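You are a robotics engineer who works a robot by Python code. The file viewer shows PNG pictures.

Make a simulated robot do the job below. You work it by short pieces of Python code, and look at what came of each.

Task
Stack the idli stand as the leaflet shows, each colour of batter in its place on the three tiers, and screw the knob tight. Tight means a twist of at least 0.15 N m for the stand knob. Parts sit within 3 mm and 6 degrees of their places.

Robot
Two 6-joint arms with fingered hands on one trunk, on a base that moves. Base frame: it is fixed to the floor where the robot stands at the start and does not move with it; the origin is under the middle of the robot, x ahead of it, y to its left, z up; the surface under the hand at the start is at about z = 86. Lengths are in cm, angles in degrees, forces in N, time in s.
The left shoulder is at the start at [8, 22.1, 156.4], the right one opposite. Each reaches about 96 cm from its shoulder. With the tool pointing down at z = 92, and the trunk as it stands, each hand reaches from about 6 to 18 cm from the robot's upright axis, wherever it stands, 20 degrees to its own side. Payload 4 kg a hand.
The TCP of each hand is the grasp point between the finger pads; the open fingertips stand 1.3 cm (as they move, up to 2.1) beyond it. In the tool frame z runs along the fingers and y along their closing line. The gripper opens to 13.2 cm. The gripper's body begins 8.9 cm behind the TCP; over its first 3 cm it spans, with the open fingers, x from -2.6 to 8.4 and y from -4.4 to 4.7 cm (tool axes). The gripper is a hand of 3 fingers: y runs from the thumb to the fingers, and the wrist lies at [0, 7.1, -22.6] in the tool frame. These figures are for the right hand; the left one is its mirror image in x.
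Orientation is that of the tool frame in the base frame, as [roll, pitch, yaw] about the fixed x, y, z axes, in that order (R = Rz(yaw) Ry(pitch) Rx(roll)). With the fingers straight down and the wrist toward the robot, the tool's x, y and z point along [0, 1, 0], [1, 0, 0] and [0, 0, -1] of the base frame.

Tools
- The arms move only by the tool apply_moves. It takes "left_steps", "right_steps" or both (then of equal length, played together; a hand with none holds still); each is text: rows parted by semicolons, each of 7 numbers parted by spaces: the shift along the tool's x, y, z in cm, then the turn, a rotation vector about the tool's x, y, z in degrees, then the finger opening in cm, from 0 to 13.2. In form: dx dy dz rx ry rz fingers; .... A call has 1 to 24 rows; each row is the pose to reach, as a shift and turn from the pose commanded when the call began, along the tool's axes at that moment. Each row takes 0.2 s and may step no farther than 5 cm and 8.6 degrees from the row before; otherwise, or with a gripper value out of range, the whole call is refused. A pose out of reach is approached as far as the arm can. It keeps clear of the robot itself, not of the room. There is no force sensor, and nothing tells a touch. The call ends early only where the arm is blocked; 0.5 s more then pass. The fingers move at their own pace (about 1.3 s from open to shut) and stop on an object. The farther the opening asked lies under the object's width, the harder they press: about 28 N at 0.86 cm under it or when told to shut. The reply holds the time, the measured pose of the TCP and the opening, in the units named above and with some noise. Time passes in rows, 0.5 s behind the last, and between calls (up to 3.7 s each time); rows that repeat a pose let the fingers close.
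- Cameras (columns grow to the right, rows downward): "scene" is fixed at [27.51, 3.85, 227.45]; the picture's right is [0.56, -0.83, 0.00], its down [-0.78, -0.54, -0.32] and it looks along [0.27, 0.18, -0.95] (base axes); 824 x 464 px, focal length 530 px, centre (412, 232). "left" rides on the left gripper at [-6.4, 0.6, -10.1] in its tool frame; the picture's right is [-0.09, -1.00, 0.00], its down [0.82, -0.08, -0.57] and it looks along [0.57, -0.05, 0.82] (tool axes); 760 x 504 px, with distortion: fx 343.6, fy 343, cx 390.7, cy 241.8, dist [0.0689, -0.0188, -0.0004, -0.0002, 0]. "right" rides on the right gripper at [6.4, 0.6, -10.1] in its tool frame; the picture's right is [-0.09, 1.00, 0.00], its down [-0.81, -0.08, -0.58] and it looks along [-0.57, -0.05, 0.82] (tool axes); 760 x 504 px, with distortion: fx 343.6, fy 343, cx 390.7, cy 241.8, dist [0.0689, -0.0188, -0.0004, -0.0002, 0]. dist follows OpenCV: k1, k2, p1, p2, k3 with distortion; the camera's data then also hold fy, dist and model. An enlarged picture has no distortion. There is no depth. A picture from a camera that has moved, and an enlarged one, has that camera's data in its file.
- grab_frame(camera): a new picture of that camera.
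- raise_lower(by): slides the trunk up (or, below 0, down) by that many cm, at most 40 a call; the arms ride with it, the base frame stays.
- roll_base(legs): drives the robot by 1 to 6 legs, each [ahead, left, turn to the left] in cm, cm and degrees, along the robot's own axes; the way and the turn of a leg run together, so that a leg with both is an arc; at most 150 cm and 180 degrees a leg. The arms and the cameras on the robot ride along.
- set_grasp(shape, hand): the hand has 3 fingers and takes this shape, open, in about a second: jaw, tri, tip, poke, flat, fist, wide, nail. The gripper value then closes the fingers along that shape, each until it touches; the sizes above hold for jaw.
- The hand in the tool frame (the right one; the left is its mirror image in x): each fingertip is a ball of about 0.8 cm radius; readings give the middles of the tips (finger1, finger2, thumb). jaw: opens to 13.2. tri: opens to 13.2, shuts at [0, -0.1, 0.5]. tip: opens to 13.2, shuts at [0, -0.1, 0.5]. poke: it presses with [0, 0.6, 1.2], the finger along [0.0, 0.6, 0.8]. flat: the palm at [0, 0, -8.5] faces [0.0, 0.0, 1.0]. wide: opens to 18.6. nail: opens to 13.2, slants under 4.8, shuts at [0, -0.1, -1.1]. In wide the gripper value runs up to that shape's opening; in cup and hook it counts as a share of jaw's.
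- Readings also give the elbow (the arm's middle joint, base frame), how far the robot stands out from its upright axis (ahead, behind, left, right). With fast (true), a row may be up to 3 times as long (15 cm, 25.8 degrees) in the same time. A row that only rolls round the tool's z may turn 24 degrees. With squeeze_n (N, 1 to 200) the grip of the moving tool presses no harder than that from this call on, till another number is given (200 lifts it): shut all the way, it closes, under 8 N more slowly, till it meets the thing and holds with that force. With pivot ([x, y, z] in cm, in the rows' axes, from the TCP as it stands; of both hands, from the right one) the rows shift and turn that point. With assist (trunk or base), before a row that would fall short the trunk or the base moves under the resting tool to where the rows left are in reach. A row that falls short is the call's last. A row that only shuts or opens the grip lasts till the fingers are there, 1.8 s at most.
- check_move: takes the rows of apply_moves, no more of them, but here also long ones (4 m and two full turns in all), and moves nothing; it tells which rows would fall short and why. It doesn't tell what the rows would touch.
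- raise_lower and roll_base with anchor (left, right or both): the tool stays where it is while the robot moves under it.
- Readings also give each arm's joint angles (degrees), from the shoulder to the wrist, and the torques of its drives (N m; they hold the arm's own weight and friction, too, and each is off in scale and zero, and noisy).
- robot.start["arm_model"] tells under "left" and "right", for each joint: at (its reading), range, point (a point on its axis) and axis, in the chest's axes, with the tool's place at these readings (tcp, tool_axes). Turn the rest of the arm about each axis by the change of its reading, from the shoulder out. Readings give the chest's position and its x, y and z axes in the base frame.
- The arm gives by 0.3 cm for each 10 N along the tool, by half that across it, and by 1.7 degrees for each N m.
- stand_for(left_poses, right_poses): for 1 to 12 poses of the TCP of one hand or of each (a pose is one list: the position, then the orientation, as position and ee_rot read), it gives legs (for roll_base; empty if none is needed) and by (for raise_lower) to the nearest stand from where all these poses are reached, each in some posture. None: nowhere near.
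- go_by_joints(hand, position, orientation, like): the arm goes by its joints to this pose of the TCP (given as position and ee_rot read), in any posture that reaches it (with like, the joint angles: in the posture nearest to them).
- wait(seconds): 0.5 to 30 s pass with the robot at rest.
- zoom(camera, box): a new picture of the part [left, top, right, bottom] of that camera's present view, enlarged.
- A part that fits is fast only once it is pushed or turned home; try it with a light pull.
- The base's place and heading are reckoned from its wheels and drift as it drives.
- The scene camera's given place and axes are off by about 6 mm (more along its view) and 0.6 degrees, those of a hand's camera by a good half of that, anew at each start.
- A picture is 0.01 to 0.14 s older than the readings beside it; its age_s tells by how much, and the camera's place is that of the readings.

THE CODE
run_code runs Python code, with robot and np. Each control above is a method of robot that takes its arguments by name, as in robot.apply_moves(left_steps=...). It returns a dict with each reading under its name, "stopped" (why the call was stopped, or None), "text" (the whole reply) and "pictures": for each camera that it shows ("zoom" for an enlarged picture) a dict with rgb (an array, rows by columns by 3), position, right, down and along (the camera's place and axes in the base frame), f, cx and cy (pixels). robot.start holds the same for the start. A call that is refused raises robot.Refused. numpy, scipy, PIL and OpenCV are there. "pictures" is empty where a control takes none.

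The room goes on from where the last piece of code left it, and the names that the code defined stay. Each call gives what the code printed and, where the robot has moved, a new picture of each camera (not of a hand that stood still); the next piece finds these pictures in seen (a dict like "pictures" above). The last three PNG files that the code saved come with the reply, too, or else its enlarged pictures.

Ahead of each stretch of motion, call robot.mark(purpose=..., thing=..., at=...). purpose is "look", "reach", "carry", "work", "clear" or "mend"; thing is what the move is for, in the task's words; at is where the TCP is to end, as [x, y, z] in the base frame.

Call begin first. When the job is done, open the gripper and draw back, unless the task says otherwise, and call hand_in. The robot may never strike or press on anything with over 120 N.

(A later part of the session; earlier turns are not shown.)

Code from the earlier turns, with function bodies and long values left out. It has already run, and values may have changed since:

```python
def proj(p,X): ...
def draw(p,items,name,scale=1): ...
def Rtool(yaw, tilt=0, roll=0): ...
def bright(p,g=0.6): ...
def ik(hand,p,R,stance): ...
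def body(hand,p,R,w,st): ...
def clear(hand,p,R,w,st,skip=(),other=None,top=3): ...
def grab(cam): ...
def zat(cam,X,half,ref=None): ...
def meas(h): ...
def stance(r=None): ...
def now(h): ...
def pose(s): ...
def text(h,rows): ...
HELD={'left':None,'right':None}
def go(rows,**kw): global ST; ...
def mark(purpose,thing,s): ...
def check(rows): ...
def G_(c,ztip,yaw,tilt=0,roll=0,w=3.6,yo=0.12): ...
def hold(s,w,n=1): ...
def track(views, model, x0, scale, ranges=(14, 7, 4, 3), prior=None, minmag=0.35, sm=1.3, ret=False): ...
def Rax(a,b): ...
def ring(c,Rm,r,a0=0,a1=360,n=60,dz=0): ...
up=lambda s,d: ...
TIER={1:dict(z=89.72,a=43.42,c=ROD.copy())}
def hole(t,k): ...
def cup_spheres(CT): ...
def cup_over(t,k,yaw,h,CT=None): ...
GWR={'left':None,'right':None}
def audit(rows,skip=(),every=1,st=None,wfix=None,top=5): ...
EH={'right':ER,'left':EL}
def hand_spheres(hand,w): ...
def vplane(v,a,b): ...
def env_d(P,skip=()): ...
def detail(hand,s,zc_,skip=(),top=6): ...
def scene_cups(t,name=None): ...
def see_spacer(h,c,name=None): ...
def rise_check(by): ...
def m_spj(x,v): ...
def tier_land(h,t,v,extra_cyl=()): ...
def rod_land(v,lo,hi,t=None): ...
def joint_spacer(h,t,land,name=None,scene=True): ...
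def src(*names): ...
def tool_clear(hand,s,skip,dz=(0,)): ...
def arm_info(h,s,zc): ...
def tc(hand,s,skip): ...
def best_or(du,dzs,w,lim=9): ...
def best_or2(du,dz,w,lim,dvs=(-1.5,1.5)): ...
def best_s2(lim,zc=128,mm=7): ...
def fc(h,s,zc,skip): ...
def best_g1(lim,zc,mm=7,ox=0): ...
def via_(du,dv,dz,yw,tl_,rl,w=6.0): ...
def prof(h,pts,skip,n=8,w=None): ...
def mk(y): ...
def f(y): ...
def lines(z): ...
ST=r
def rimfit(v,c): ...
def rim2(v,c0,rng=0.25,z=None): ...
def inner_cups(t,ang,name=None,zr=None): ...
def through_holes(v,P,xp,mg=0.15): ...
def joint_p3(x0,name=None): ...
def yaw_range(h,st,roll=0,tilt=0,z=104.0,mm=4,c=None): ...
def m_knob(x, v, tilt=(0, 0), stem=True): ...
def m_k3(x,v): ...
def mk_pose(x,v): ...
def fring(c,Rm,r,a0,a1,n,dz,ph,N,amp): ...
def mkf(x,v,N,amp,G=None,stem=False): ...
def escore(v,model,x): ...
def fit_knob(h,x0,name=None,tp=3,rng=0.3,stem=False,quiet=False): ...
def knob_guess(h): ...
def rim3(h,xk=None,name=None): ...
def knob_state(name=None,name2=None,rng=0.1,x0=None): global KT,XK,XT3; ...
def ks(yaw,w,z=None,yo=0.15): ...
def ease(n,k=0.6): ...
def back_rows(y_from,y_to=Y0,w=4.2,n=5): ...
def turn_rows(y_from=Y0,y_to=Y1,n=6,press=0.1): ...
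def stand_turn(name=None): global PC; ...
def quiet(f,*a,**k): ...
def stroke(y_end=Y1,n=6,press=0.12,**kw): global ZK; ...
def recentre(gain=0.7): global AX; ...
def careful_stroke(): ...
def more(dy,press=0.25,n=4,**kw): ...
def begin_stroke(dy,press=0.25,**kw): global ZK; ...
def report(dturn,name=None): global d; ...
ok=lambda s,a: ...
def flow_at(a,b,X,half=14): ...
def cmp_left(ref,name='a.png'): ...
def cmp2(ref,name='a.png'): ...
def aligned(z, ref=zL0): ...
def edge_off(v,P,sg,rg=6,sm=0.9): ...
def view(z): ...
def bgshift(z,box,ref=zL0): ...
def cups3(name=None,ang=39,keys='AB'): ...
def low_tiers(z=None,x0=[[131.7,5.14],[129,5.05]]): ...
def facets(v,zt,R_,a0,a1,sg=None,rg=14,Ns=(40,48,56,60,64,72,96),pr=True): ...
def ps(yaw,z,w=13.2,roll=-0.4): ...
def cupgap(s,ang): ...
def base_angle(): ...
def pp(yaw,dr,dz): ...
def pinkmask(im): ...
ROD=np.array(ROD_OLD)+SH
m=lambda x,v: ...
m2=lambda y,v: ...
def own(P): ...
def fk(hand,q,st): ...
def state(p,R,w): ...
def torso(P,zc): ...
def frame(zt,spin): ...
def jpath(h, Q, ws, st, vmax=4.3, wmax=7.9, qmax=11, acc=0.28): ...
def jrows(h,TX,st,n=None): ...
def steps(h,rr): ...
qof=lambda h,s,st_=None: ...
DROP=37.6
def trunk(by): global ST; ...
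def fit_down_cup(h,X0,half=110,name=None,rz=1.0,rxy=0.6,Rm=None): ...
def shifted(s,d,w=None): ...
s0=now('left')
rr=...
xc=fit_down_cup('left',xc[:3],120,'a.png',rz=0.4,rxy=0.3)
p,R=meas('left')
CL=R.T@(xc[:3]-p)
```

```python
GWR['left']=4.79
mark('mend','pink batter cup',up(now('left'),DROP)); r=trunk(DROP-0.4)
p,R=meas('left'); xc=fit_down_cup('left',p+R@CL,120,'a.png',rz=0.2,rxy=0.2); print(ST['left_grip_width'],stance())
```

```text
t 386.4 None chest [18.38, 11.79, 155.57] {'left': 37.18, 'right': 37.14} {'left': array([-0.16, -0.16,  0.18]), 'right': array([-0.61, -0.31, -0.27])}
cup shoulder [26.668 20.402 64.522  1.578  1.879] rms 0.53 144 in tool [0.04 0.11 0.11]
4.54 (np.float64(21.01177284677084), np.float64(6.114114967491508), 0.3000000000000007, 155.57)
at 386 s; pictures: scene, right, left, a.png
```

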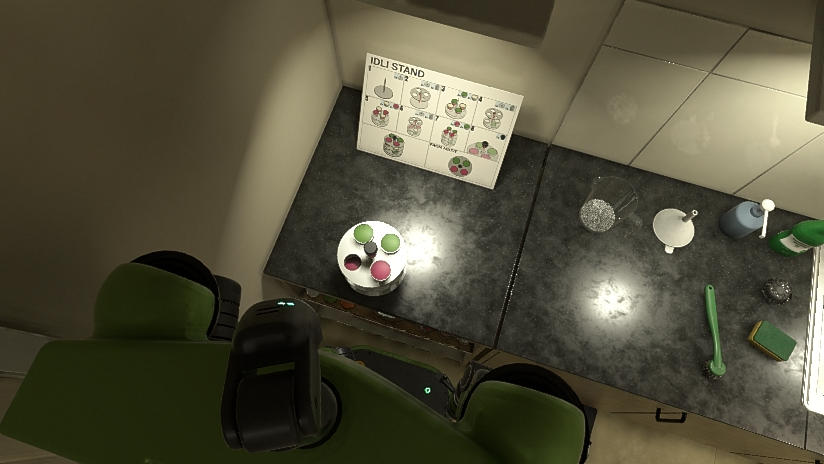

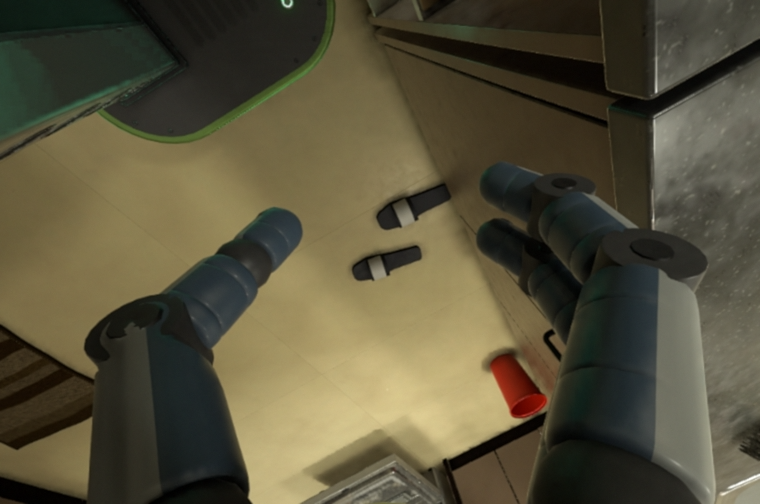

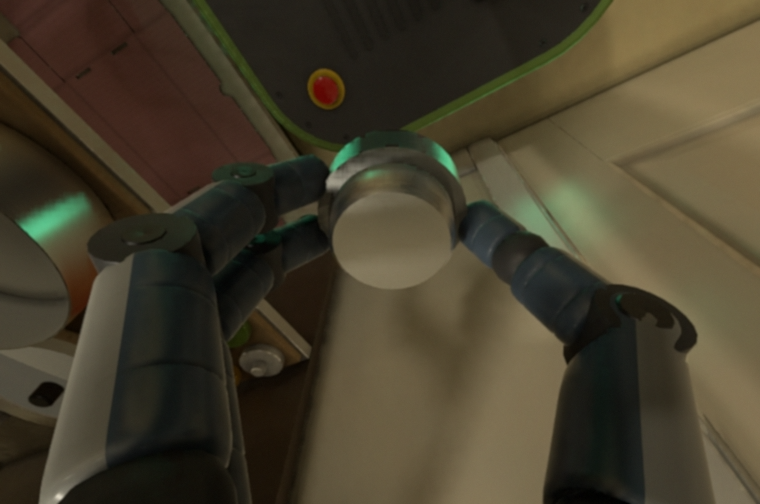

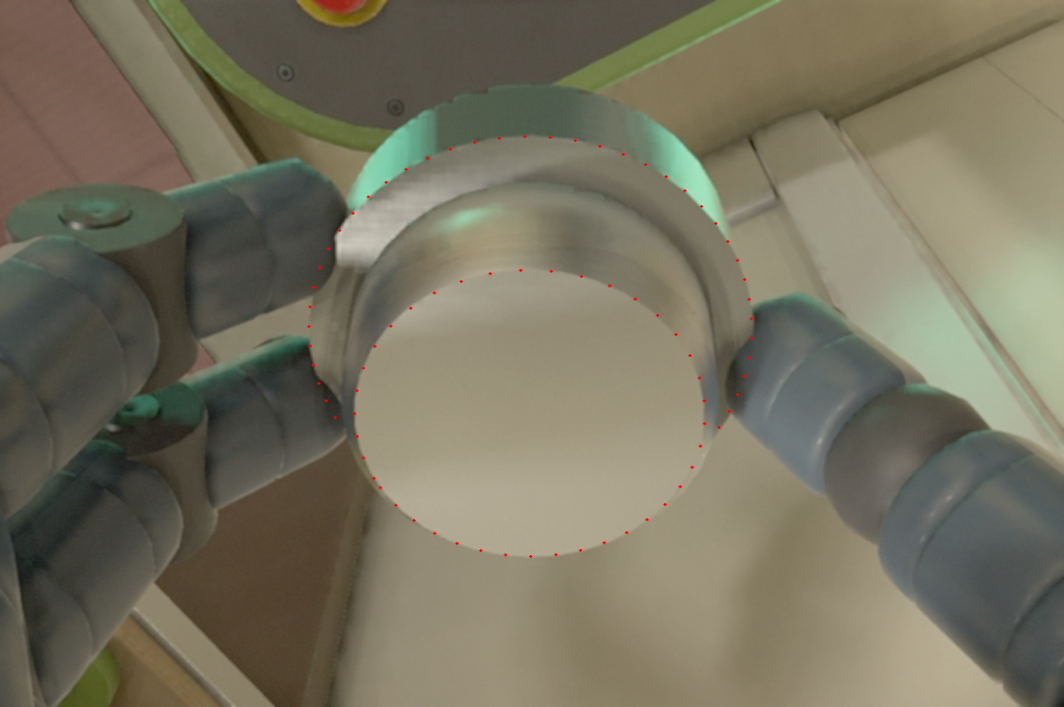

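```python
st=stance(); CL=np.array([0.04,0.11,0.11]); GWR['left']=4.55
HELD['left']=cup_spheres((CL+[0,0,1.7],np.array([0,0,1.])))
azm,el=-70,15; mdir=np.array([np.cos(np.radians(el))*np.cos(np.radians(azm)),np.cos(np.radians(el))*np.sin(np.radians(azm)),np.sin(np.radians(el))]); cH=np.array([64,-1,121.])
RL=frame(mdir,330); RR=frame(-mdir,300); print(RL.round(2),RR.round(2),RL[:,1]@RR[:,1])
sHL=state(cH-RL@(CL+[0,0,1.7]),RL,0); sHR=state(cH-RR@[0,0.12,-0.03],RR,6.8); sHRp=shifted(sHR,[0,0,-4.5])
print(qof('left',sHL).round(),qof('right',sHR).round(),qof('right',sHRp).round(),qof('right',shifted(sHR,[0,0,-10])).round())
qL0=qof('left',now('left')); qR0=qof('right',now('right')); print(qL0.round(),qR0.round())
TXl=jpath('left',[qL0,[-32,-26,0,74,24,-78,18],[-17,-40,0,120,34,-98,-2],[-12,-26,0,130,56,-96,-28],qof('left',sHL)],[0]*5,st)
TXr=jpath('right',[qR0,[10,-38,0,134,16,-98,-25],[18,-16,0,130,42,-94,-90],qof('right',shifted(sHR,[0,0,-11])),qof('right',sHRp)],[6.6,6.8,6.8,6.8,6.8],st)
print(TXl[0][-1],TXr[0][-1]); n=int(np.ceil(max(TXr[0][-1],TXl[0][-1]))); rows={'left':jrows('left',TXl,st,n),'right':jrows('right',TXr,st,n)}
audit(rows); print(steps('left',rows['left']),steps('right',rows['right']))
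for a,b in zip(rows['left'],rows['right']): print(a.round(),b.round())
check(rows)
```

```text
[[ 0.86  0.39  0.33]
 [ 0.17  0.38 -0.91]
 [-0.48  0.84  0.26]] [[-0.39 -0.86 -0.33]
 [-0.38 -0.17  0.91]
 [-0.84  0.48 -0.26]] -4.1554925013697757e-16
[ -9. -13.   0. 114.  69. -85. -46.] [  11.    1.    0.  117.   59.  -96. -138.] [  16.    5.    0.  114.   61. -101. -139.] [  22.   10.    0.  109.   64. -106. -141.]
[-75. -11.   0.  44.  28. -67.  23.] [  -2.  -46.    0.  121.   11. -100.   23.]
22.774270000368418 27.524204570783308
left 28 rows; joint margin (15.0, 0, array([-72., -12.,   0.,  45.,  27., -67.,  23.])) max step 9.0 
    [(3.9, 'wallL', 'fore', 8), (4.69, 'otherarm', 'tip', 27), (5.69, 'tier3', 'finger', 15), (5.9, 'c3C', 'finger', 16), (7.46, 'table', 'wrist', 5)]
right 28 rows; joint margin (8.3, 24, array([  23.,   11.,    0.,  109.,   64., -107., -140.])) max step 8.0 
    [(4.69, 'otherarm', 'tip', 27), (8.14, 'table', 'tip', 1), (15.9, 'tier3', 'tip', 11), (17.62, 'c3B', 'tip', 13), (17.7, 'c3C', 'tip', 11)]
(np.float64(3.5), np.float64(6.43)) (np.float64(3.69), np.float64(7.77))
[ 27.  21.  65. -30.   0.  -0.   0.] [ 37. -15.  91. -20.   2. -14.   7.]
[ 28.  21.  65. -27.  -0.  -0.   0.] [ 39. -14.  92. -17.   5. -17.   7.]
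[ 28.  21.  65. -22.  -0.  -1.   0.] [ 42. -13.  94. -13.   8. -21.   7.]
[ 29.  21.  66. -15.  -1.  -1.   0.] [ 45. -13.  96.  -7.  11. -26.   7.]
[30. 21. 67. -9. -3. -2.  0.] [ 47. -12.  98.  -0.  14. -31.   7.]
[31. 21. 69. -3. -5. -3.  0.] [ 50. -11. 100.   6.  15. -37.   7.]
[33. 20. 72.  0. -8. -4.  0.] [ 52. -10. 102.  14.  15. -42.   7.]
[ 34.  19.  75.   1. -11.  -5.   0.] [ 53.  -9. 103.  21.  15. -47.   7.]
[ 35.  18.  78.   1. -15.  -6.   0.] [ 55.  -9. 105.  28.  14. -52.   7.]
[ 35.  17.  82.  -0. -18.  -7.   0.] [ 56.  -8. 106.  35.  12. -57.   7.]
[ 36.  16.  85.  -2. -22.  -9.   0.] [ 58.  -7. 108.  42.  10. -61.   7.]
[ 37.  14.  88.  -4. -26. -12.   0.] [ 59.  -6. 110.  48.   7. -66.   7.]
[ 38.  13.  91.  -7. -29. -15.   0.] [ 60.  -6. 111.  54.   3. -70.   7.]
[ 39.  12.  94. -11. -33. -19.   0.] [ 61.  -5. 113.  59.  -2. -73.   7.]
[ 41.  11.  97. -16. -37. -25.   0.] [ 62.  -5. 115.  64.  -7. -76.   7.]
[ 43.   9.  99. -21. -39. -32.   0.] [ 63.  -4. 116.  69. -12. -79.   7.]
[ 45.   8. 102. -27. -42. -39.   0.] [ 63.  -4. 118.  73. -18. -80.   7.]
[ 47.   6. 104. -34. -43. -47.   0.] [ 64.  -5. 119.  78. -24. -81.   7.]
[ 48.   5. 107. -41. -44. -55.   0.] [ 65.  -5. 120.  83. -30. -81.   7.]
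[ 50.   4. 110. -49. -44. -64.   0.] [ 65.  -5. 121.  90. -35. -80.   7.]
[ 51.   3. 113. -56. -42. -72.   0.] [ 66.  -6. 122.  96. -40. -78.   7.]
[ 53.   2. 116. -63. -40. -80.   0.] [ 66.  -7. 122. 104. -44. -76.   7.]
[ 54.   2. 118. -69. -37. -87.   0.] [ 67.  -8. 123. 112. -49. -73.   7.]
[ 56.   1. 120. -74. -34. -93.   0.] [ 67.  -9. 123. 122. -53. -68.   7.]
[  58.    1.  121.  -77.  -31. -100.    0.] [ 68. -11. 124. 132. -56. -63.   7.]
[  61.    1.  121.  -78.  -30. -104.    0.] [ 67.  -8. 123. 134. -57. -62.   7.]
[  62.    1.  121.  -79.  -29. -106.    0.] [ 66.  -6. 122. 134. -57. -62.   7.]
[  63.    1.  120.  -78.  -29. -107.    0.] [ 66.  -5. 122. 134. -57. -62.   7.]
right hand would fall short: row 22 (row 22: joint 5 at its end (1 is at the shoulder); short by 0.7 cm and 271.0 degrees; another posture of the arm reaches the last pose; with assist the robot looks for a place from which the rows are in reach)
left fingertips at the last pose, as now bent (base frame): [[60.6, 18.9, 123.9], [62.4, 19.9, 122.8], [59.8, 16.5, 118.2]]
right fingertips at the last pose, as now bent (base frame): [[60.0, 11.4, 122.7], [60.6, 12.5, 124.7], [66.8, 15.3, 119.8]]
at 386 s; pictures: scene
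```

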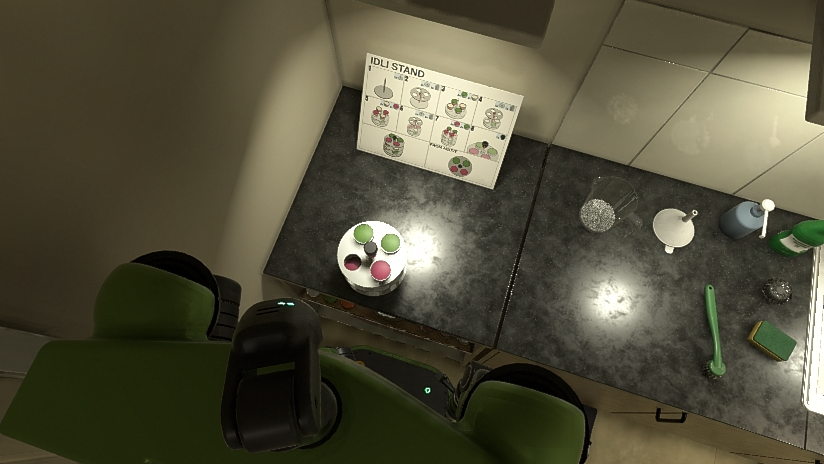

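```python
sHRp=shifted(sHR,[0,0,-5.0])
TXr=jpath('right',[qR0,[11,-38,0,134,16,-98,-25],[20,-15,0,129,43,-96,-90],qof('right',sHRp)],[6.6,6.8,6.8,6.8],st)
n=int(np.ceil(max(TXr[0][-1],TXl[0][-1]))); rows={'left':jrows('left',TXl,st,n),'right':jrows('right',TXr,st,n)}
audit(rows); sl,sr=steps('left',rows['left']),steps('right',rows['right']); print(n,sl,sr); assert max(sl[1],sr[1])<8.5
gap=[]
for a,b in zip(rows['left'],rows['right']):
    p,R=pose(a); Hs=HELD['left'][:,:3]@R.T+p; P=body('right',*pose(b),6.8,st)[0]; gap.append((np.linalg.norm(Hs[:,None]-P[None,:,:3],axis=2)-0.3-P[None,:,3]).min())
print('cup to right hand',np.round(gap[-10:],1)); assert min(gap)>2.5
h1=n//2; check({h:v[:h1] for h,v in rows.items()})
r=robot.check_move(**{h+'_steps':text(h,v[:h1]) for h,v in rows.items()}); assert r['text'].startswith('every row')
mark('mend','pink batter cup',sHL); r=go(rows); print(ST['left_joint angles'],ST['right_joint angles'])
```

```text
left 27 rows; joint margin (15.0, 0, array([-72., -12.,   0.,  45.,  27., -67.,  23.])) max step 9.0 
    [(3.89, 'wallL', 'fore', 8), (4.54, 'otherarm', 'tip', 24), (5.69, 'tier3', 'finger', 15), (6.03, 'c3C', 'finger', 15), (7.5, 'table', 'wrist', 4)]
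right 27 rows; joint margin (13.0, 7, array([ 11., -37.,   0., 134.,  17., -98., -28.])) max step 8.0 
    [(4.54, 'otherarm', 'tip', 24), (8.15, 'table', 'tip', 1), (16.85, 'tier3', 'tip', 11), (18.75, 'c3B', 'tip', 12), (18.75, 'c3C', 'tip', 11)]
27 (np.float64(3.63), np.float64(6.66)) (np.float64(3.67), np.float64(7.61))
cup to right hand [18.8 16.2 12.9  9.9  7.3  5.4  4.4  4.   3.9  4.1]
right hand would fall short: row 12, 13 (row 12: the arm would meet the robot's body; short by 1.8 cm and 6.0 degrees; the last pose is in reach with the trunk moved by -10.0 cm; with assist the robot looks for a place from which the rows are in reach)
left fingertips at the last pose, as now bent (base frame): [[36.1, 22.4, 93.8], [35.8, 24.5, 92.5], [30.2, 21.8, 91.7]]
right fingertips at the last pose, as now bent (base frame): [[59.2, 12.2, 115.0], [61.4, 11.3, 114.8], [58.8, 9.3, 107.1]]
Traceback (most recent call last):
  File "code250", line 10, in <module>
    r=robot.check_move(**{h+'_steps':text(h,v[:h1]) for h,v in rows.items()}); assert r['text'].startswith('every row')
                                                                                      ~~~~~~~~~~~~~~~~~~~~^^^^^^^^^^^^^
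AssertionError
at 386 s; pictures: scene
```

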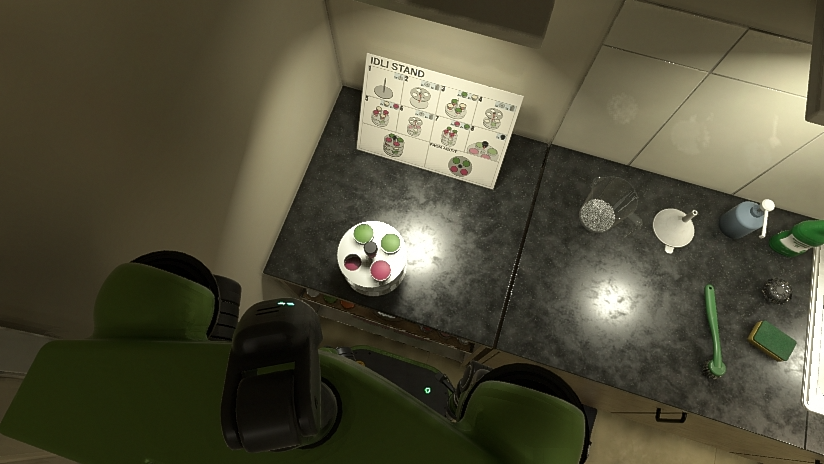

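```python
TXr=jpath('right',[qR0,[4,-37,0,133,16,-98,-25],[10,-11,0,126,43,-96,-90],qof('right',sHRp)],[6.6,6.8,6.8,6.8],st)
n=int(np.ceil(max(TXr[0][-1],TXl[0][-1]))); rows={'left':jrows('left',TXl,st,n),'right':jrows('right',TXr,st,n)}
audit(rows); sl,sr=steps('left',rows['left']),steps('right',rows['right']); print(n,sl,sr); assert max(sl[1],sr[1])<8.5
gap=[]
for a,b in zip(rows['left'],rows['right']):
    p,R=pose(a); Hs=HELD['left'][:,:3]@R.T+p; P=body('right',*pose(b),6.8,st)[0]; gap.append((np.linalg.norm(Hs[:,None]-P[None,:,:3],axis=2)-0.3-P[None,:,3]).min())
print('cup to right hand',np.round(gap[-14:],1))
for m_ in (14,20,22):
    r=robot.check_move(**{h+'_steps':text(h,v[:m_]) for h,v in rows.items()}); print(m_,r['text'][:300])
r=robot.check_move(right_steps=text('right',[rows['right'][10],rows['right'][20],sHRp])); print(r['text'][:300])
```

```text
left 26 rows; joint margin (15.1, 0, array([-72., -12.,   0.,  45.,  27., -67.,  23.])) max step 9.0 
    [(3.28, 'otherarm', 'tip', 22), (3.89, 'wallL', 'fore', 8), (5.65, 'tier3', 'finger', 14), (5.95, 'c3C', 'finger', 15), (7.45, 'table', 'wrist', 4)]
right 26 rows; joint margin (13.2, 25, array([  17.,    5.,    0.,  114.,   62., -102., -139.])) max step 8.0 
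    [(3.28, 'otherarm', 'tip', 22), (8.1, 'table', 'tip', 1), (12.7, 'tier3', 'tip', 12), (14.13, 'c3B', 'tip', 13), (14.41, 'c3C', 'tip', 12)]
26 (np.float64(3.77), np.float64(6.92)) (np.float64(3.47), np.float64(7.9))
cup to right hand [24.2 22.2 20.2 18.4 16.2 14.1 12.5  9.6  6.7  4.2  2.8  3.1  3.6  4.1]
14 every row is in reach
left fingertips at the last pose, as now bent (base frame): [[39.1, 21.0, 98.6], [39.1, 22.9, 97.2], [33.5, 20.4, 95.8]]
right fingertips at the last pose, as now bent (base frame): [[57.5, 17.4, 116.0], [59.8, 17.0, 116.0], [58.2, 14.6, 108.1]]
20 every row is in reach
left fingertips at the last pose, as now bent (base frame): [[50.6, 16.8, 117.5], [51.9, 18.1, 115.9], [47.4, 15.7, 112.2]]
right fingertips at the last pose, as now bent (base frame): [[58.4, 17.0, 123.4], [60.3, 17.8, 124.6], [64.0, 17.7, 117.1]]
22 every row is in reach
left fingertips at the last pose, as now bent (base frame): [[53.2, 16.6, 123.0], [54.9, 17.7, 121.7], [51.1, 15.1, 117.3]]
right fingertips at the last pose, as now bent (base frame): [[58.8, 15.0, 123.6], [60.2, 16.0, 125.3], [65.3, 17.0, 118.7]]
right hand would fall short: row 3 (row 3: joint 5 at its end (1 is at the shoulder); short by 3.4 cm and 262.0 degrees; another posture of the arm reaches the last pose; with assist the robot looks for a place from which the rows are in reach)
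right fingertips at the last pose, as now bent (base fr
at 386 s; pictures: scene
```

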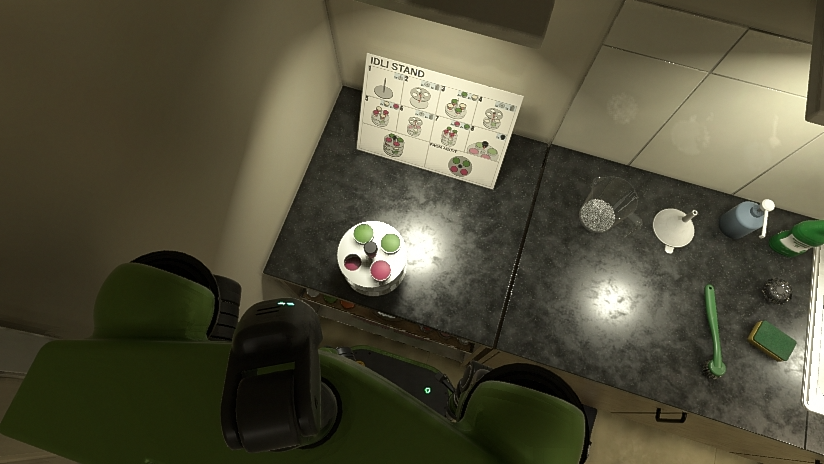

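```python
rR=jrows('right',TXr,st,26); rows={'left':jrows('left',TXl,st,28),'right':np.vstack([rR,rR[-1:],rR[-1:]])}
gap=[]
for a,b in zip(rows['left'],rows['right']):
    p,R=pose(a); Hs=HELD['left'][:,:3]@R.T+p; P=body('right',*pose(b),6.8,st)[0]; gap.append((np.linalg.norm(Hs[:,None]-P[None,:,:3],axis=2)-0.3-P[None,:,3]).min())
print('cup to right hand',np.round(gap[-10:],1)); audit(rows); assert min(gap)>3.2
mark('mend','pink batter cup',sHL); r=go(rows); print(ST['left_joint angles'],ST['right_joint angles'])
```

```text
cup to right hand [16.6 14.6 11.6  8.7  6.5  5.2  4.6  4.2  4.   4.1]
left 28 rows; joint margin (15.0, 0, array([-72., -12.,   0.,  45.,  27., -67.,  23.])) max step 9.0 
    [(3.9, 'wallL', 'fore', 8), (4.84, 'otherarm', 'tip', 25), (5.69, 'tier3', 'finger', 15), (5.9, 'c3C', 'finger', 16), (7.46, 'table', 'wrist', 5)]
right 28 rows; joint margin (13.2, 25, array([  17.,    5.,    0.,  114.,   62., -102., -139.])) max step 8.0 
    [(4.84, 'otherarm', 'tip', 25), (8.1, 'table', 'tip', 1), (12.7, 'tier3', 'tip', 12), (14.13, 'c3B', 'tip', 13), (14.41, 'c3C', 'tip', 12)]
left t 394.2 at [ 62.975   0.359 120.71 ] [ -78.641  -29.168 -107.146] err [-0.35  -0.235  0.251] [-0.018  0.291 -0.165] grip 4.5 [[-1.15, 2.97, 0.56], [1.16, 2.95, 0.44], [-0.02, -3.11, 0.44]] chest 155.54
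right t 394.2 at [ 65.057  -6.045 122.124] [134.068 -56.727 -61.824] err [-0.688 -0.554 -0.104] [-0.029  0.038 -0.069] grip 6.78 [[1.17, 4.27, 0.48], [-1.15, 4.21, 0.49], [0.05, -4.25, 0.44]] chest 155.54
[-9.1, -12.8, 0.0, 113.4, 68.8, -85.7, -46.0] [17.9, 4.9, 0.0, 113.4, 61.4, -101.6, -140.3]
at 394 s; pictures: scene, right, left
```

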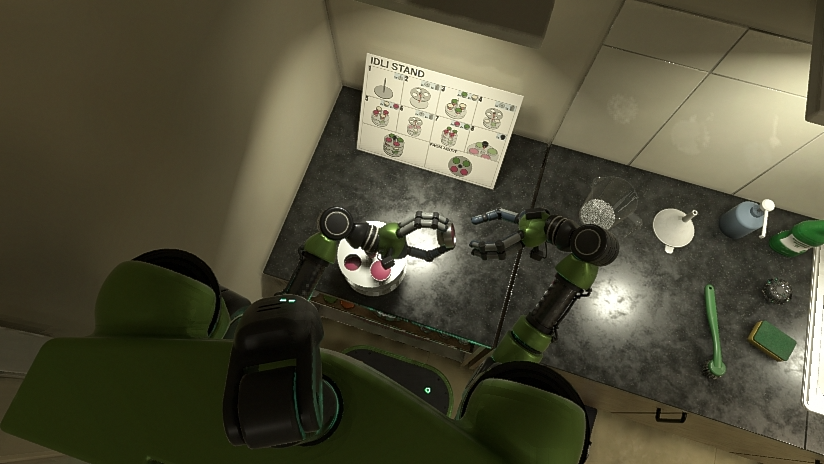

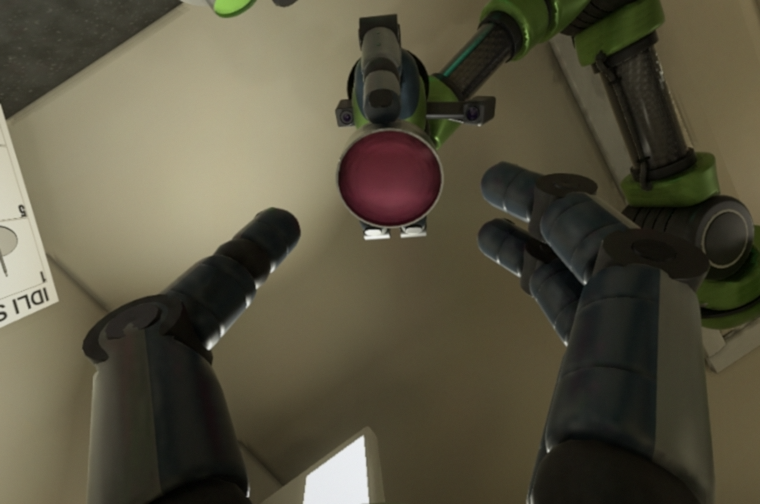

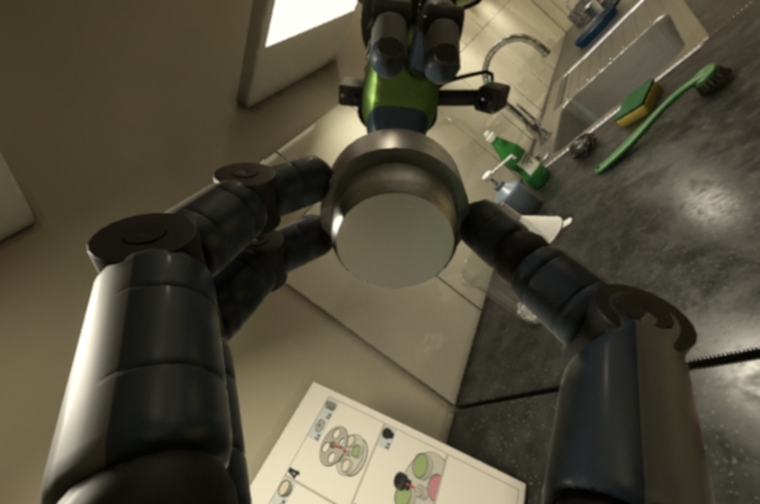

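```python
def rim_in_tool(h,c0,name=None,half=80,rxy=0.8,rz=0.8,tp=2):
    p,R=meas(h); v=zat(h,p+R@np.array(c0),half)
    def m(x,v):
        Rm=R@Rax(x[3],x[4]); c=p+R@x[:3]
        return [(ring(c,Rm,2.646,n=120),0,1),(ring(c,Rm,2.537,n=120),0,1)]
    best=(-1,None)
    for c in np.arange(-rz,rz+.01,0.2):
        for a in np.arange(-rxy,rxy+.01,0.08):
            for b in np.arange(-rxy,rxy+.01,0.08):
                y=np.r_[np.array(c0)+[a,b,c],0,0]; sc=escore(v,lambda x,v:[(P[::3],s,w) for P,s,w in m(x,v)],y)
                if sc>best[0]: best=(sc,y)
    x,info=track([v],m,best[1],[.1,.1,.1,1,1],ranges=(4,3,2),minmag=0.4,sm=1.0,prior=[1,1,1,tp,tp])
    if name: draw(bright(v,0.55),[(proj(v,c[0])[::2],(255,0,0) if i else (0,255,0)) for i,c in enumerate(m(x,v))],name,1.4)
    print('rim in tool',x,'rms',round(info['rms'],2),info['n'],'sd',info['sd'].round(2)); return x
pl,Rl=meas('left'); pr,Rr=meas('right'); c0=Rr.T@(pl+Rl@(CL+[0,0,1.7])-pr); print('expected',c0,'axis',Rr.T@Rl[:,2])
xr=rim_in_tool('right',c0,'a.png')
xl=fit_down_cup('left',pl+Rl@CL,120,'b.png',rz=0.2,rxy=0.2,Rm=Rl@np.diag([1,-1,-1.]))
s0=now('right'); d=xr[:3]-[0,0.12,-0.03]; print(d)
rr=np.array([shifted(s0,d*[1,1,f],6.6) for f in (0.3,0.6,0.85,1.0)]); check({'right':rr})
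```

```text
expected [-0.547 -0.048  5.056] axis [ 0.002 -0.    -1.   ]
rim in tool [-0.57  -0.047  5.029 -0.659  2.057] rms 0.49 187 sd [0.01 0.   0.02 0.32 0.22]
cup shoulder [ 63.073   0.252 120.728   1.573   1.867] rms 0.39 143 in tool [0.06 0.01 0.13]
[-0.57  -0.167  5.059]
every row is in reach
right fingertips at the last pose, as now bent (base frame): [[57.5, 15.2, 122.0], [58.2, 16.4, 124.0], [64.5, 19.2, 118.9]]
at 394 s; pictures: scene, a.png, b.png
```

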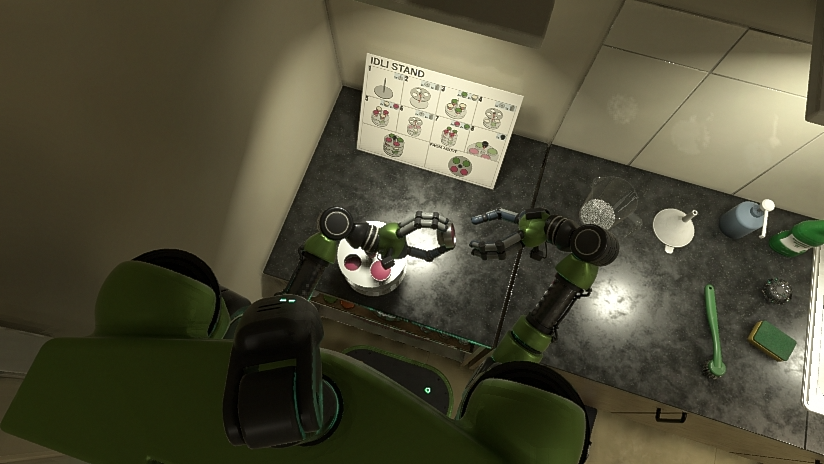

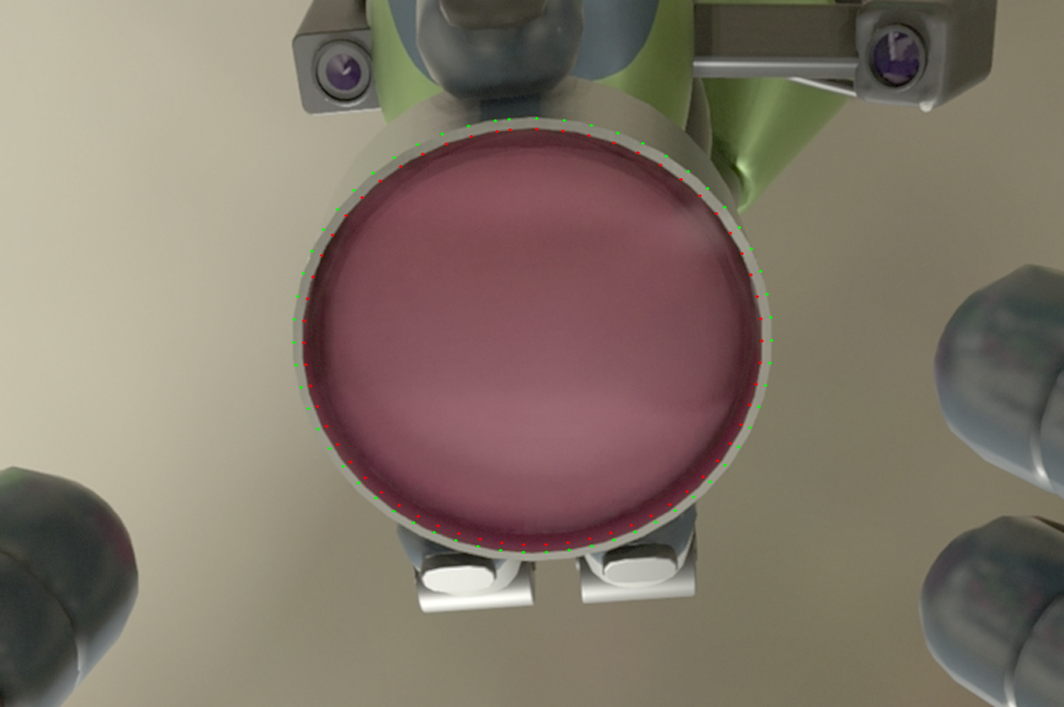

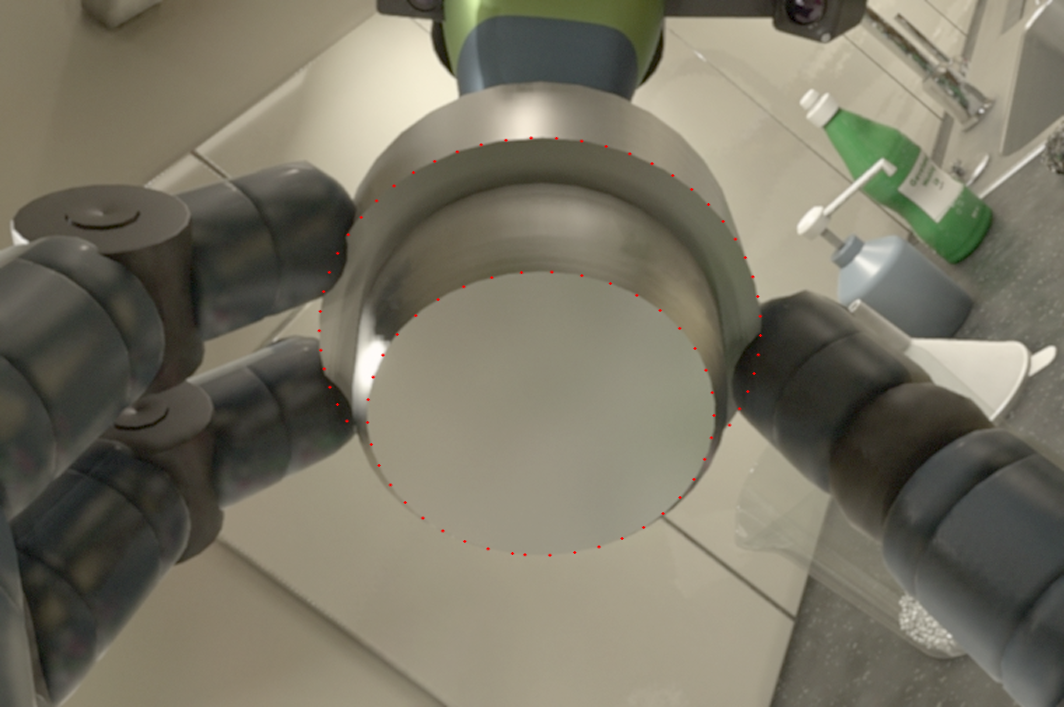

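```python
d=np.array([-0.56,-0.15,5.1])
rr=np.array([shifted(s0,d*[g_,g_,f],6.5) for f,g_ in ((0.15,0.5),(0.45,1),(0.75,1),(0.93,1),(1,1))]); rr=np.vstack([rr,hold(rr[-1],0)])
mark('mend','pink batter cup',rr[-1]); r=go({'right':rr},squeeze_n=12); print(ST['left_grip_width'],ST['right_grip_width'])
xr=rim_in_tool('right',[0,0.1,0],'a.png',half=110,rxy=0.24,rz=0.4)
```

```text
right t 397.0 at [ 63.808  -1.027 121.154] [133.943 -56.689 -61.879] err [-0.601 -0.406 -0.151] [-0.033  0.086 -0.148] grip 4.59 [[1.19, 3.18, 0.5], [-1.2, 3.07, 0.45], [0.03, -3.03, 0.28]] chest 155.54
4.49 4.59
rim in tool [-0.004  0.104 -0.296  0.818  0.045] rms 0.22 232 sd [0.   0.   0.01 0.12 0.13]
at 397 s; pictures: scene, right, a.png
```

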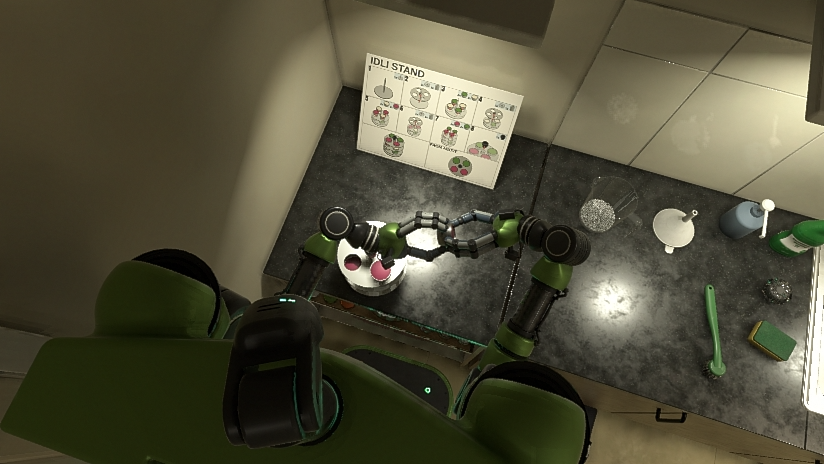

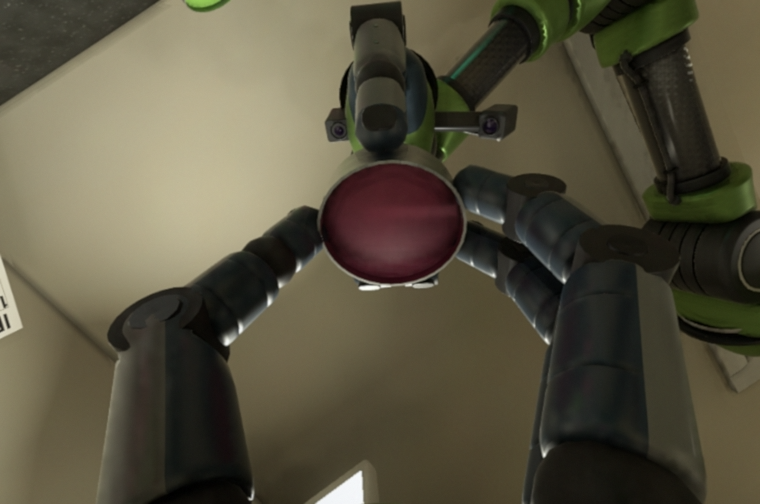

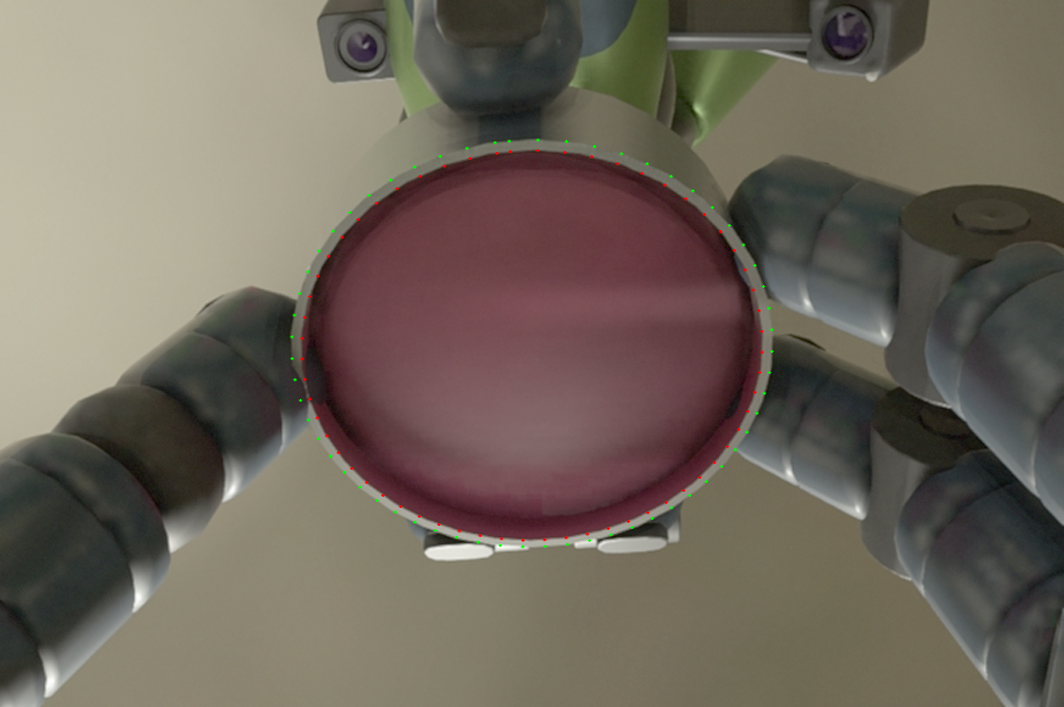

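```python
st=stance(); CUPT=(np.array([0.0,0.104,-0.296]),np.array([0.,0,-1])); 
Rposes=[G_(hole(3,'D'),101,-148,0,0,6.1),G_(hole(3,'D'),107,-148,0,0,6.1)]+[ks(y,4.2,104.6) for y in (-140,-165,-190,-215)]
PR_=np.vstack([body('right',*pose(s),s[6],st)[0] for s in Rposes])
for s in Rposes: print(qof('right',s).round(),end=' ')
print()
gl=grab('left'); pl,Rl=meas('left'); camT=dict(gl); camT['position']=Rl.T@(gl['position']-pl)
for k in ('right','down','along'): camT[k]=Rl.T@gl[k]
def cam_at(s):
    p,R=pose(s); v=dict(camT); v['position']=p+R@camT['position']
    for k in ('right','down','along'): v[k]=R@camT[k]
    return v
def seen_frac(s,P):
    v=cam_at(s); p,R=pose(s); S,lab=hand_spheres('left',s[6]); S=S[[l in('tip','finger') for l in lab]]; C_=S[:,:3]@R.T+p-v['position']
    D=P-v['position']; D/=np.linalg.norm(D,axis=1)[:,None]; t=D@C_.T; d2=(C_**2).sum(1)[None]-t**2; occ=((d2<(S[:,3]+0.15)**2)&(t>0)).any(1)
    uv=proj(v,P); return (~occ&(uv[:,0]>10)&(uv[:,0]<750)&(uv[:,1]>10)&(uv[:,1]<494)&(D@v['along']>0.3)).mean()
Pst=np.vstack([ring(np.r_[ROD,z_],np.eye(3),8.5,n=24) for z_ in (86.6,89.7,94.7,99.7)])
qL0=qof('left',now('left')); res=[]
for u in (42,46,50,56,66,72):
  for v_ in (30,33,36):
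    for z_ in (96,100,105):
      for yaw in (-200,-180,-165,-150,-135,-120,-105,-90):
        for tilt in (0,15,30,45):
          for roll in (-30,-15,0,15):
            s=np.array([u,v_,z_,yaw,tilt,roll,11.]); o=ik('left',*pose(s),st)
            if o['margin']<14: continue
            f=seen_frac(s,Pst)
            if f<0.85: continue
            o,Lc=clear('left',*pose(s),11,st,other=PR_[::2])
            if Lc[0][0]>3.5: res.append((round(np.linalg.norm(o['q']-qL0)),round(f,2),s,o['q'].round(),Lc[0],cam_at(s)['position'].round()))
res.sort(key=lambda r:r[0]); print(qL0.round(),len(res))
for r_ in res[:12]: print(r_)
```

```text
[ -58.    3.    0.  104.  -17.  -71. -153.] [ -58.    5.    0.  111.  -17.  -80. -156.] [ -48.    2.    0.  110.   -6.  -73. -172.] [ -52.    4.    0.  108.  -23.  -79. -145.] [ -55.    7.    0.  104.  -35.  -91. -122.] [ -56.   11.    0.   98.  -41. -106. -102.] 
[ -9. -13.   0. 114.  69. -85. -46.] 43
(116, np.float64(0.92), array([  50.,   30.,  100., -105.,   15.,  -30.,   11.]), array([  27.,  -31.,    0.,  129.,    3.,  -80., -131.]), (3.66, 'otherarm', 'tip'), array([ 43.,  37., 107.]))
(118, np.float64(0.86), array([  46.,   30.,  100., -105.,    0.,  -30.,   11.]), array([  20.,  -30.,    0.,  130.,   -8.,  -94., -127.]), (5.08, 'otherarm', 'wrist'), array([ 41.,  36., 109.]))
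(122, np.float64(0.89), array([  50.,   30.,  100., -120.,   15.,  -15.,   11.]), array([  15.,  -36.,    0.,  133.,   -8.,  -69., -131.]), (4.56, 'otherarm', 'tip'), array([ 43.,  36., 108.]))
(124, np.float64(0.86), array([  46.,   30.,   96., -105.,   15.,  -30.,   11.]), array([  34.,  -37.,    0.,  125.,    5.,  -71., -139.]), (4.27, 'wallL', 'wrist'), array([ 39.,  37., 103.]))
(125, np.float64(0.89), array([  46.,   30.,  100., -120.,    0.,  -30.,   11.]), array([  18.,  -28.,    0.,  129.,   -6.,  -94., -139.]), (4.11, 'otherarm', 'wrist'), array([ 43.,  37., 109.]))
(125, np.float64(0.94), array([  46.,   30.,  100., -105.,   15.,  -30.,   11.]), array([  34.,  -37.,    0.,  132.,    5.,  -78., -138.]), (4.27, 'wallL', 'wrist'), array([ 39.,  37., 107.]))
(127, np.float64(0.92), array([  46.,   30.,   96., -120.,   15.,  -15.,   11.]), array([  20.,  -42.,    0.,  128.,   -6.,  -58., -135.]), (6.94, 'table', 'tip'), array([ 39.,  36., 104.]))
(130, np.float64(0.9), array([  42.,   30.,  100., -120.,    0.,  -30.,   11.]), array([  22.,  -34.,    0.,  132.,   -6.,  -90., -143.]), (6.09, 'otherarm', 'wrist'), array([ 39.,  37., 109.]))
(130, np.float64(0.86), array([  50.,   30.,   96., -135.,   15.,    0.,   11.]), array([   4.,  -42.,    0.,  127.,  -21.,  -47., -125.]), (5.35, 'otherarm', 'wrist'), array([ 43.,  36., 104.]))
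(132, np.float64(0.94), array([  50.,   30.,   96., -135.,   15.,  -15.,   11.]), array([  19.,  -34.,    0.,  125.,    2.,  -62., -151.]), (6.31, 'tier3', 'tip'), array([ 45.,  38., 104.]))
(132, np.float64(1.0), array([  50.,   30.,  100., -135.,   15.,  -15.,   11.]), array([  19.,  -34.,    0.,  132.,    2.,  -69., -151.]), (5.27, 'otherarm', 'wrist'), array([ 45.,  38., 108.]))
(134, np.float64(1.0), array([  46.,   30.,   96., -135.,   15.,    0.,   11.]), array([   6.,  -49.,    0.,  128.,  -21.,  -42., -125.]), (7.99, 'otherarm', 'wrist'), array([ 39.,  36., 104.]))
at 397 s; pictures: none, as the robot has not moved
```

```python
HELD['left']=None; GWR['left']=None; HELD['right']=cup_spheres(CUPT); GWR['right']=4.55
TIER[3]['a']=43.0
sI=np.array([46,30.5,96.5,-135,15,0,11.]); sl0=now('left'); sl0[6]=6.8
qa=qof('left',shifted(sl0,[0,0,-4.5]))
TXl=jpath('left',[qL0,qa,[8,-26,0,131,42,-80,-85],[10,-43,0,135,4,-58,-118],qof('left',sI)],[6.8,7.2,8.5,10,11],st)
rL=np.vstack([hold(sl0,6.8),jrows('left',TXl,st)])
rad=np.array([np.cos(np.radians(133)),np.sin(np.radians(133)),0])
hov=cup_over(3,'D',-148,2.8)-EH['right']; hov[:3]+=0.55*rad; print(hov)
qR0=qof('right',now('right'))
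TXr=jpath('right',[qR0,[-24,8,0,122,26,-88,-148],qof('right',up(hov,9)+np.r_[0.5*rad,0,0,0,0]),qof('right',up(hov,3.5)+np.r_[0.3*rad,0,0,0,0]),qof('right',hov)],[0]*5,st,vmax=3.0,wmax=6.5,acc=0.18)
rR=jrows('right',TXr,st); lag=6; n=max(len(rL),len(rR)+lag)
pad=lambda r,n: np.vstack([r]+[r[-1:]]*(n-len(r)))
rows={'left':pad(rL,n),'right':pad(np.vstack([hold(now('right'),0,lag),rR]),n)}
print(len(rL),len(rR),steps('left',rows['left']),steps('right',rows['right']))
audit({h:v[4:] for h,v in rows.items()},top=6)
for a,b in zip(rows['left'],rows['right']): print(a.round(),b.round())
check(rows)
```

```text
[  56.641   22.024  103.934 -148.       0.       0.       0.   ]
23 20 (np.float64(2.95), np.float64(7.71)) (np.float64(2.85), np.float64(6.49))
left 22 rows; joint margin (12.0, 12, array([  10.,  -42.,    0.,  135.,    7.,  -60., -116.])) max step 5.0 
    [(0.01, 'knob', 'tip', 9), (0.67, 'tier3', 'tip', 12), (1.73, 'rod', 'tip', 9), (2.3, 'hub3', 'tip', 9), (3.7, 'c3A', 'tip', 10), (3.81, 'otherarm', 'tip', 6)]
right 22 rows; joint margin (14.0, 16, array([ -59.,   10.,    0.,  115.,  -17.,  -89., -158.])) max step 7.0 
    [(1.33, 'knob', 'held', 21), (1.35, 'tier3', 'held', 21), (2.2, 'hub3', 'held', 21), (2.48, 'c3A', 'held', 21), (2.76, 'rod', 'held', 21), (2.94, 'c3C', 'tip', 21)]
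[  63.    1.  120.  -78.  -29. -107.    7.] [ 64.  -1. 121. 134. -57. -62.   0.]
[  63.    2.  120.  -79.  -29. -107.    7.] [ 64.  -1. 121. 134. -57. -62.   0.]
[  62.    4.  119.  -79.  -29. -107.    7.] [ 64.  -1. 121. 134. -57. -62.   0.]
[  61.    6.  119.  -76.  -23. -106.    7.] [ 64.  -1. 121. 134. -57. -62.   0.]
[  61.    7.  119.  -74.  -16. -104.    8.] [ 64.  -1. 121. 134. -57. -62.   0.]
[  61.    8.  119.  -72.   -9. -101.    8.] [ 64.  -1. 121. 134. -57. -62.   0.]
[ 61.   9. 119. -70.  -2. -98.   8.] [ 65.   0. 121. 138. -57. -59.   0.]
[ 61.  10. 119. -70.   5. -95.   8.] [ 65.   1. 121. 143. -57. -54.   0.]
[ 61.  10. 118. -69.  11. -91.   8.] [ 65.   3. 121. 150. -56. -47.   0.]
[ 60.  11. 117. -70.  18. -86.   8.] [ 65.   5. 121. 160. -55. -38.   0.]
[ 60.  12. 115. -73.  23. -80.   9.] [ 65.   7. 121. 170. -53. -29.   0.]
[ 58.  14. 113. -76.  27. -73.   9.] [ 65.  10. 121. 178. -50. -21.   0.]
[ 57.  15. 111. -81.  30. -65.   9.] [  65.   12.  121. -174.  -46.  -14.    0.]
[ 56.  17. 108. -87.  33. -57.   9.] [  64.   14.  120. -168.  -41.  -10.    0.]
[ 54.  18. 107. -93.  34. -48.   9.] [  63.   16.  119. -164.  -35.   -7.    0.]
[  53.   20.  105. -100.   34.  -39.   10.] [  62.   18.  118. -160.  -30.   -5.    0.]
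[  52.   22.  103. -107.   33.  -30.   10.] [  61.   19.  117. -157.  -24.   -3.    0.]
[  51.   24.  102. -114.   31.  -22.   10.] [  60.   20.  116. -154.  -18.   -2.    0.]
[  49.   26.  101. -120.   27.  -15.   10.] [  58.   21.  115. -152.  -12.   -0.    0.]
[  48.   28.   99. -126.   23.   -8.   11.] [  57.   22.  115. -150.   -6.    1.    0.]
[  47.   29.   98. -131.   19.   -4.   11.] [  56.   22.  113. -148.    0.   -0.    0.]
[  46.   30.   97. -133.   16.   -1.   11.] [  56.   22.  110. -148.    0.   -0.    0.]
[  46.   30.   96. -135.   15.   -0.   11.] [  56.   22.  108. -148.    0.   -0.    0.]
[  46.   30.   96. -135.   15.   -0.   11.] [  57.   22.  106. -148.   -0.    0.    0.]
[  46.   30.   96. -135.   15.   -0.   11.] [  57.   22.  105. -148.   -0.    0.    0.]
[  46.   30.   96. -135.   15.   -0.   11.] [  57.   22.  104. -148.    0.    0.    0.]
every row is in reach
left fingertips at the last pose, as now bent (base frame): [[32.9, 39.9, 95.9], [35.0, 38.8, 96.5], [36.8, 44.7, 96.3]]
right fingertips at the last pose, as now bent (base frame): [[46.3, 33.5, 103.3], [44.5, 35.2, 103.3], [49.5, 38.9, 103.5]]
at 397 s; pictures: scene
```

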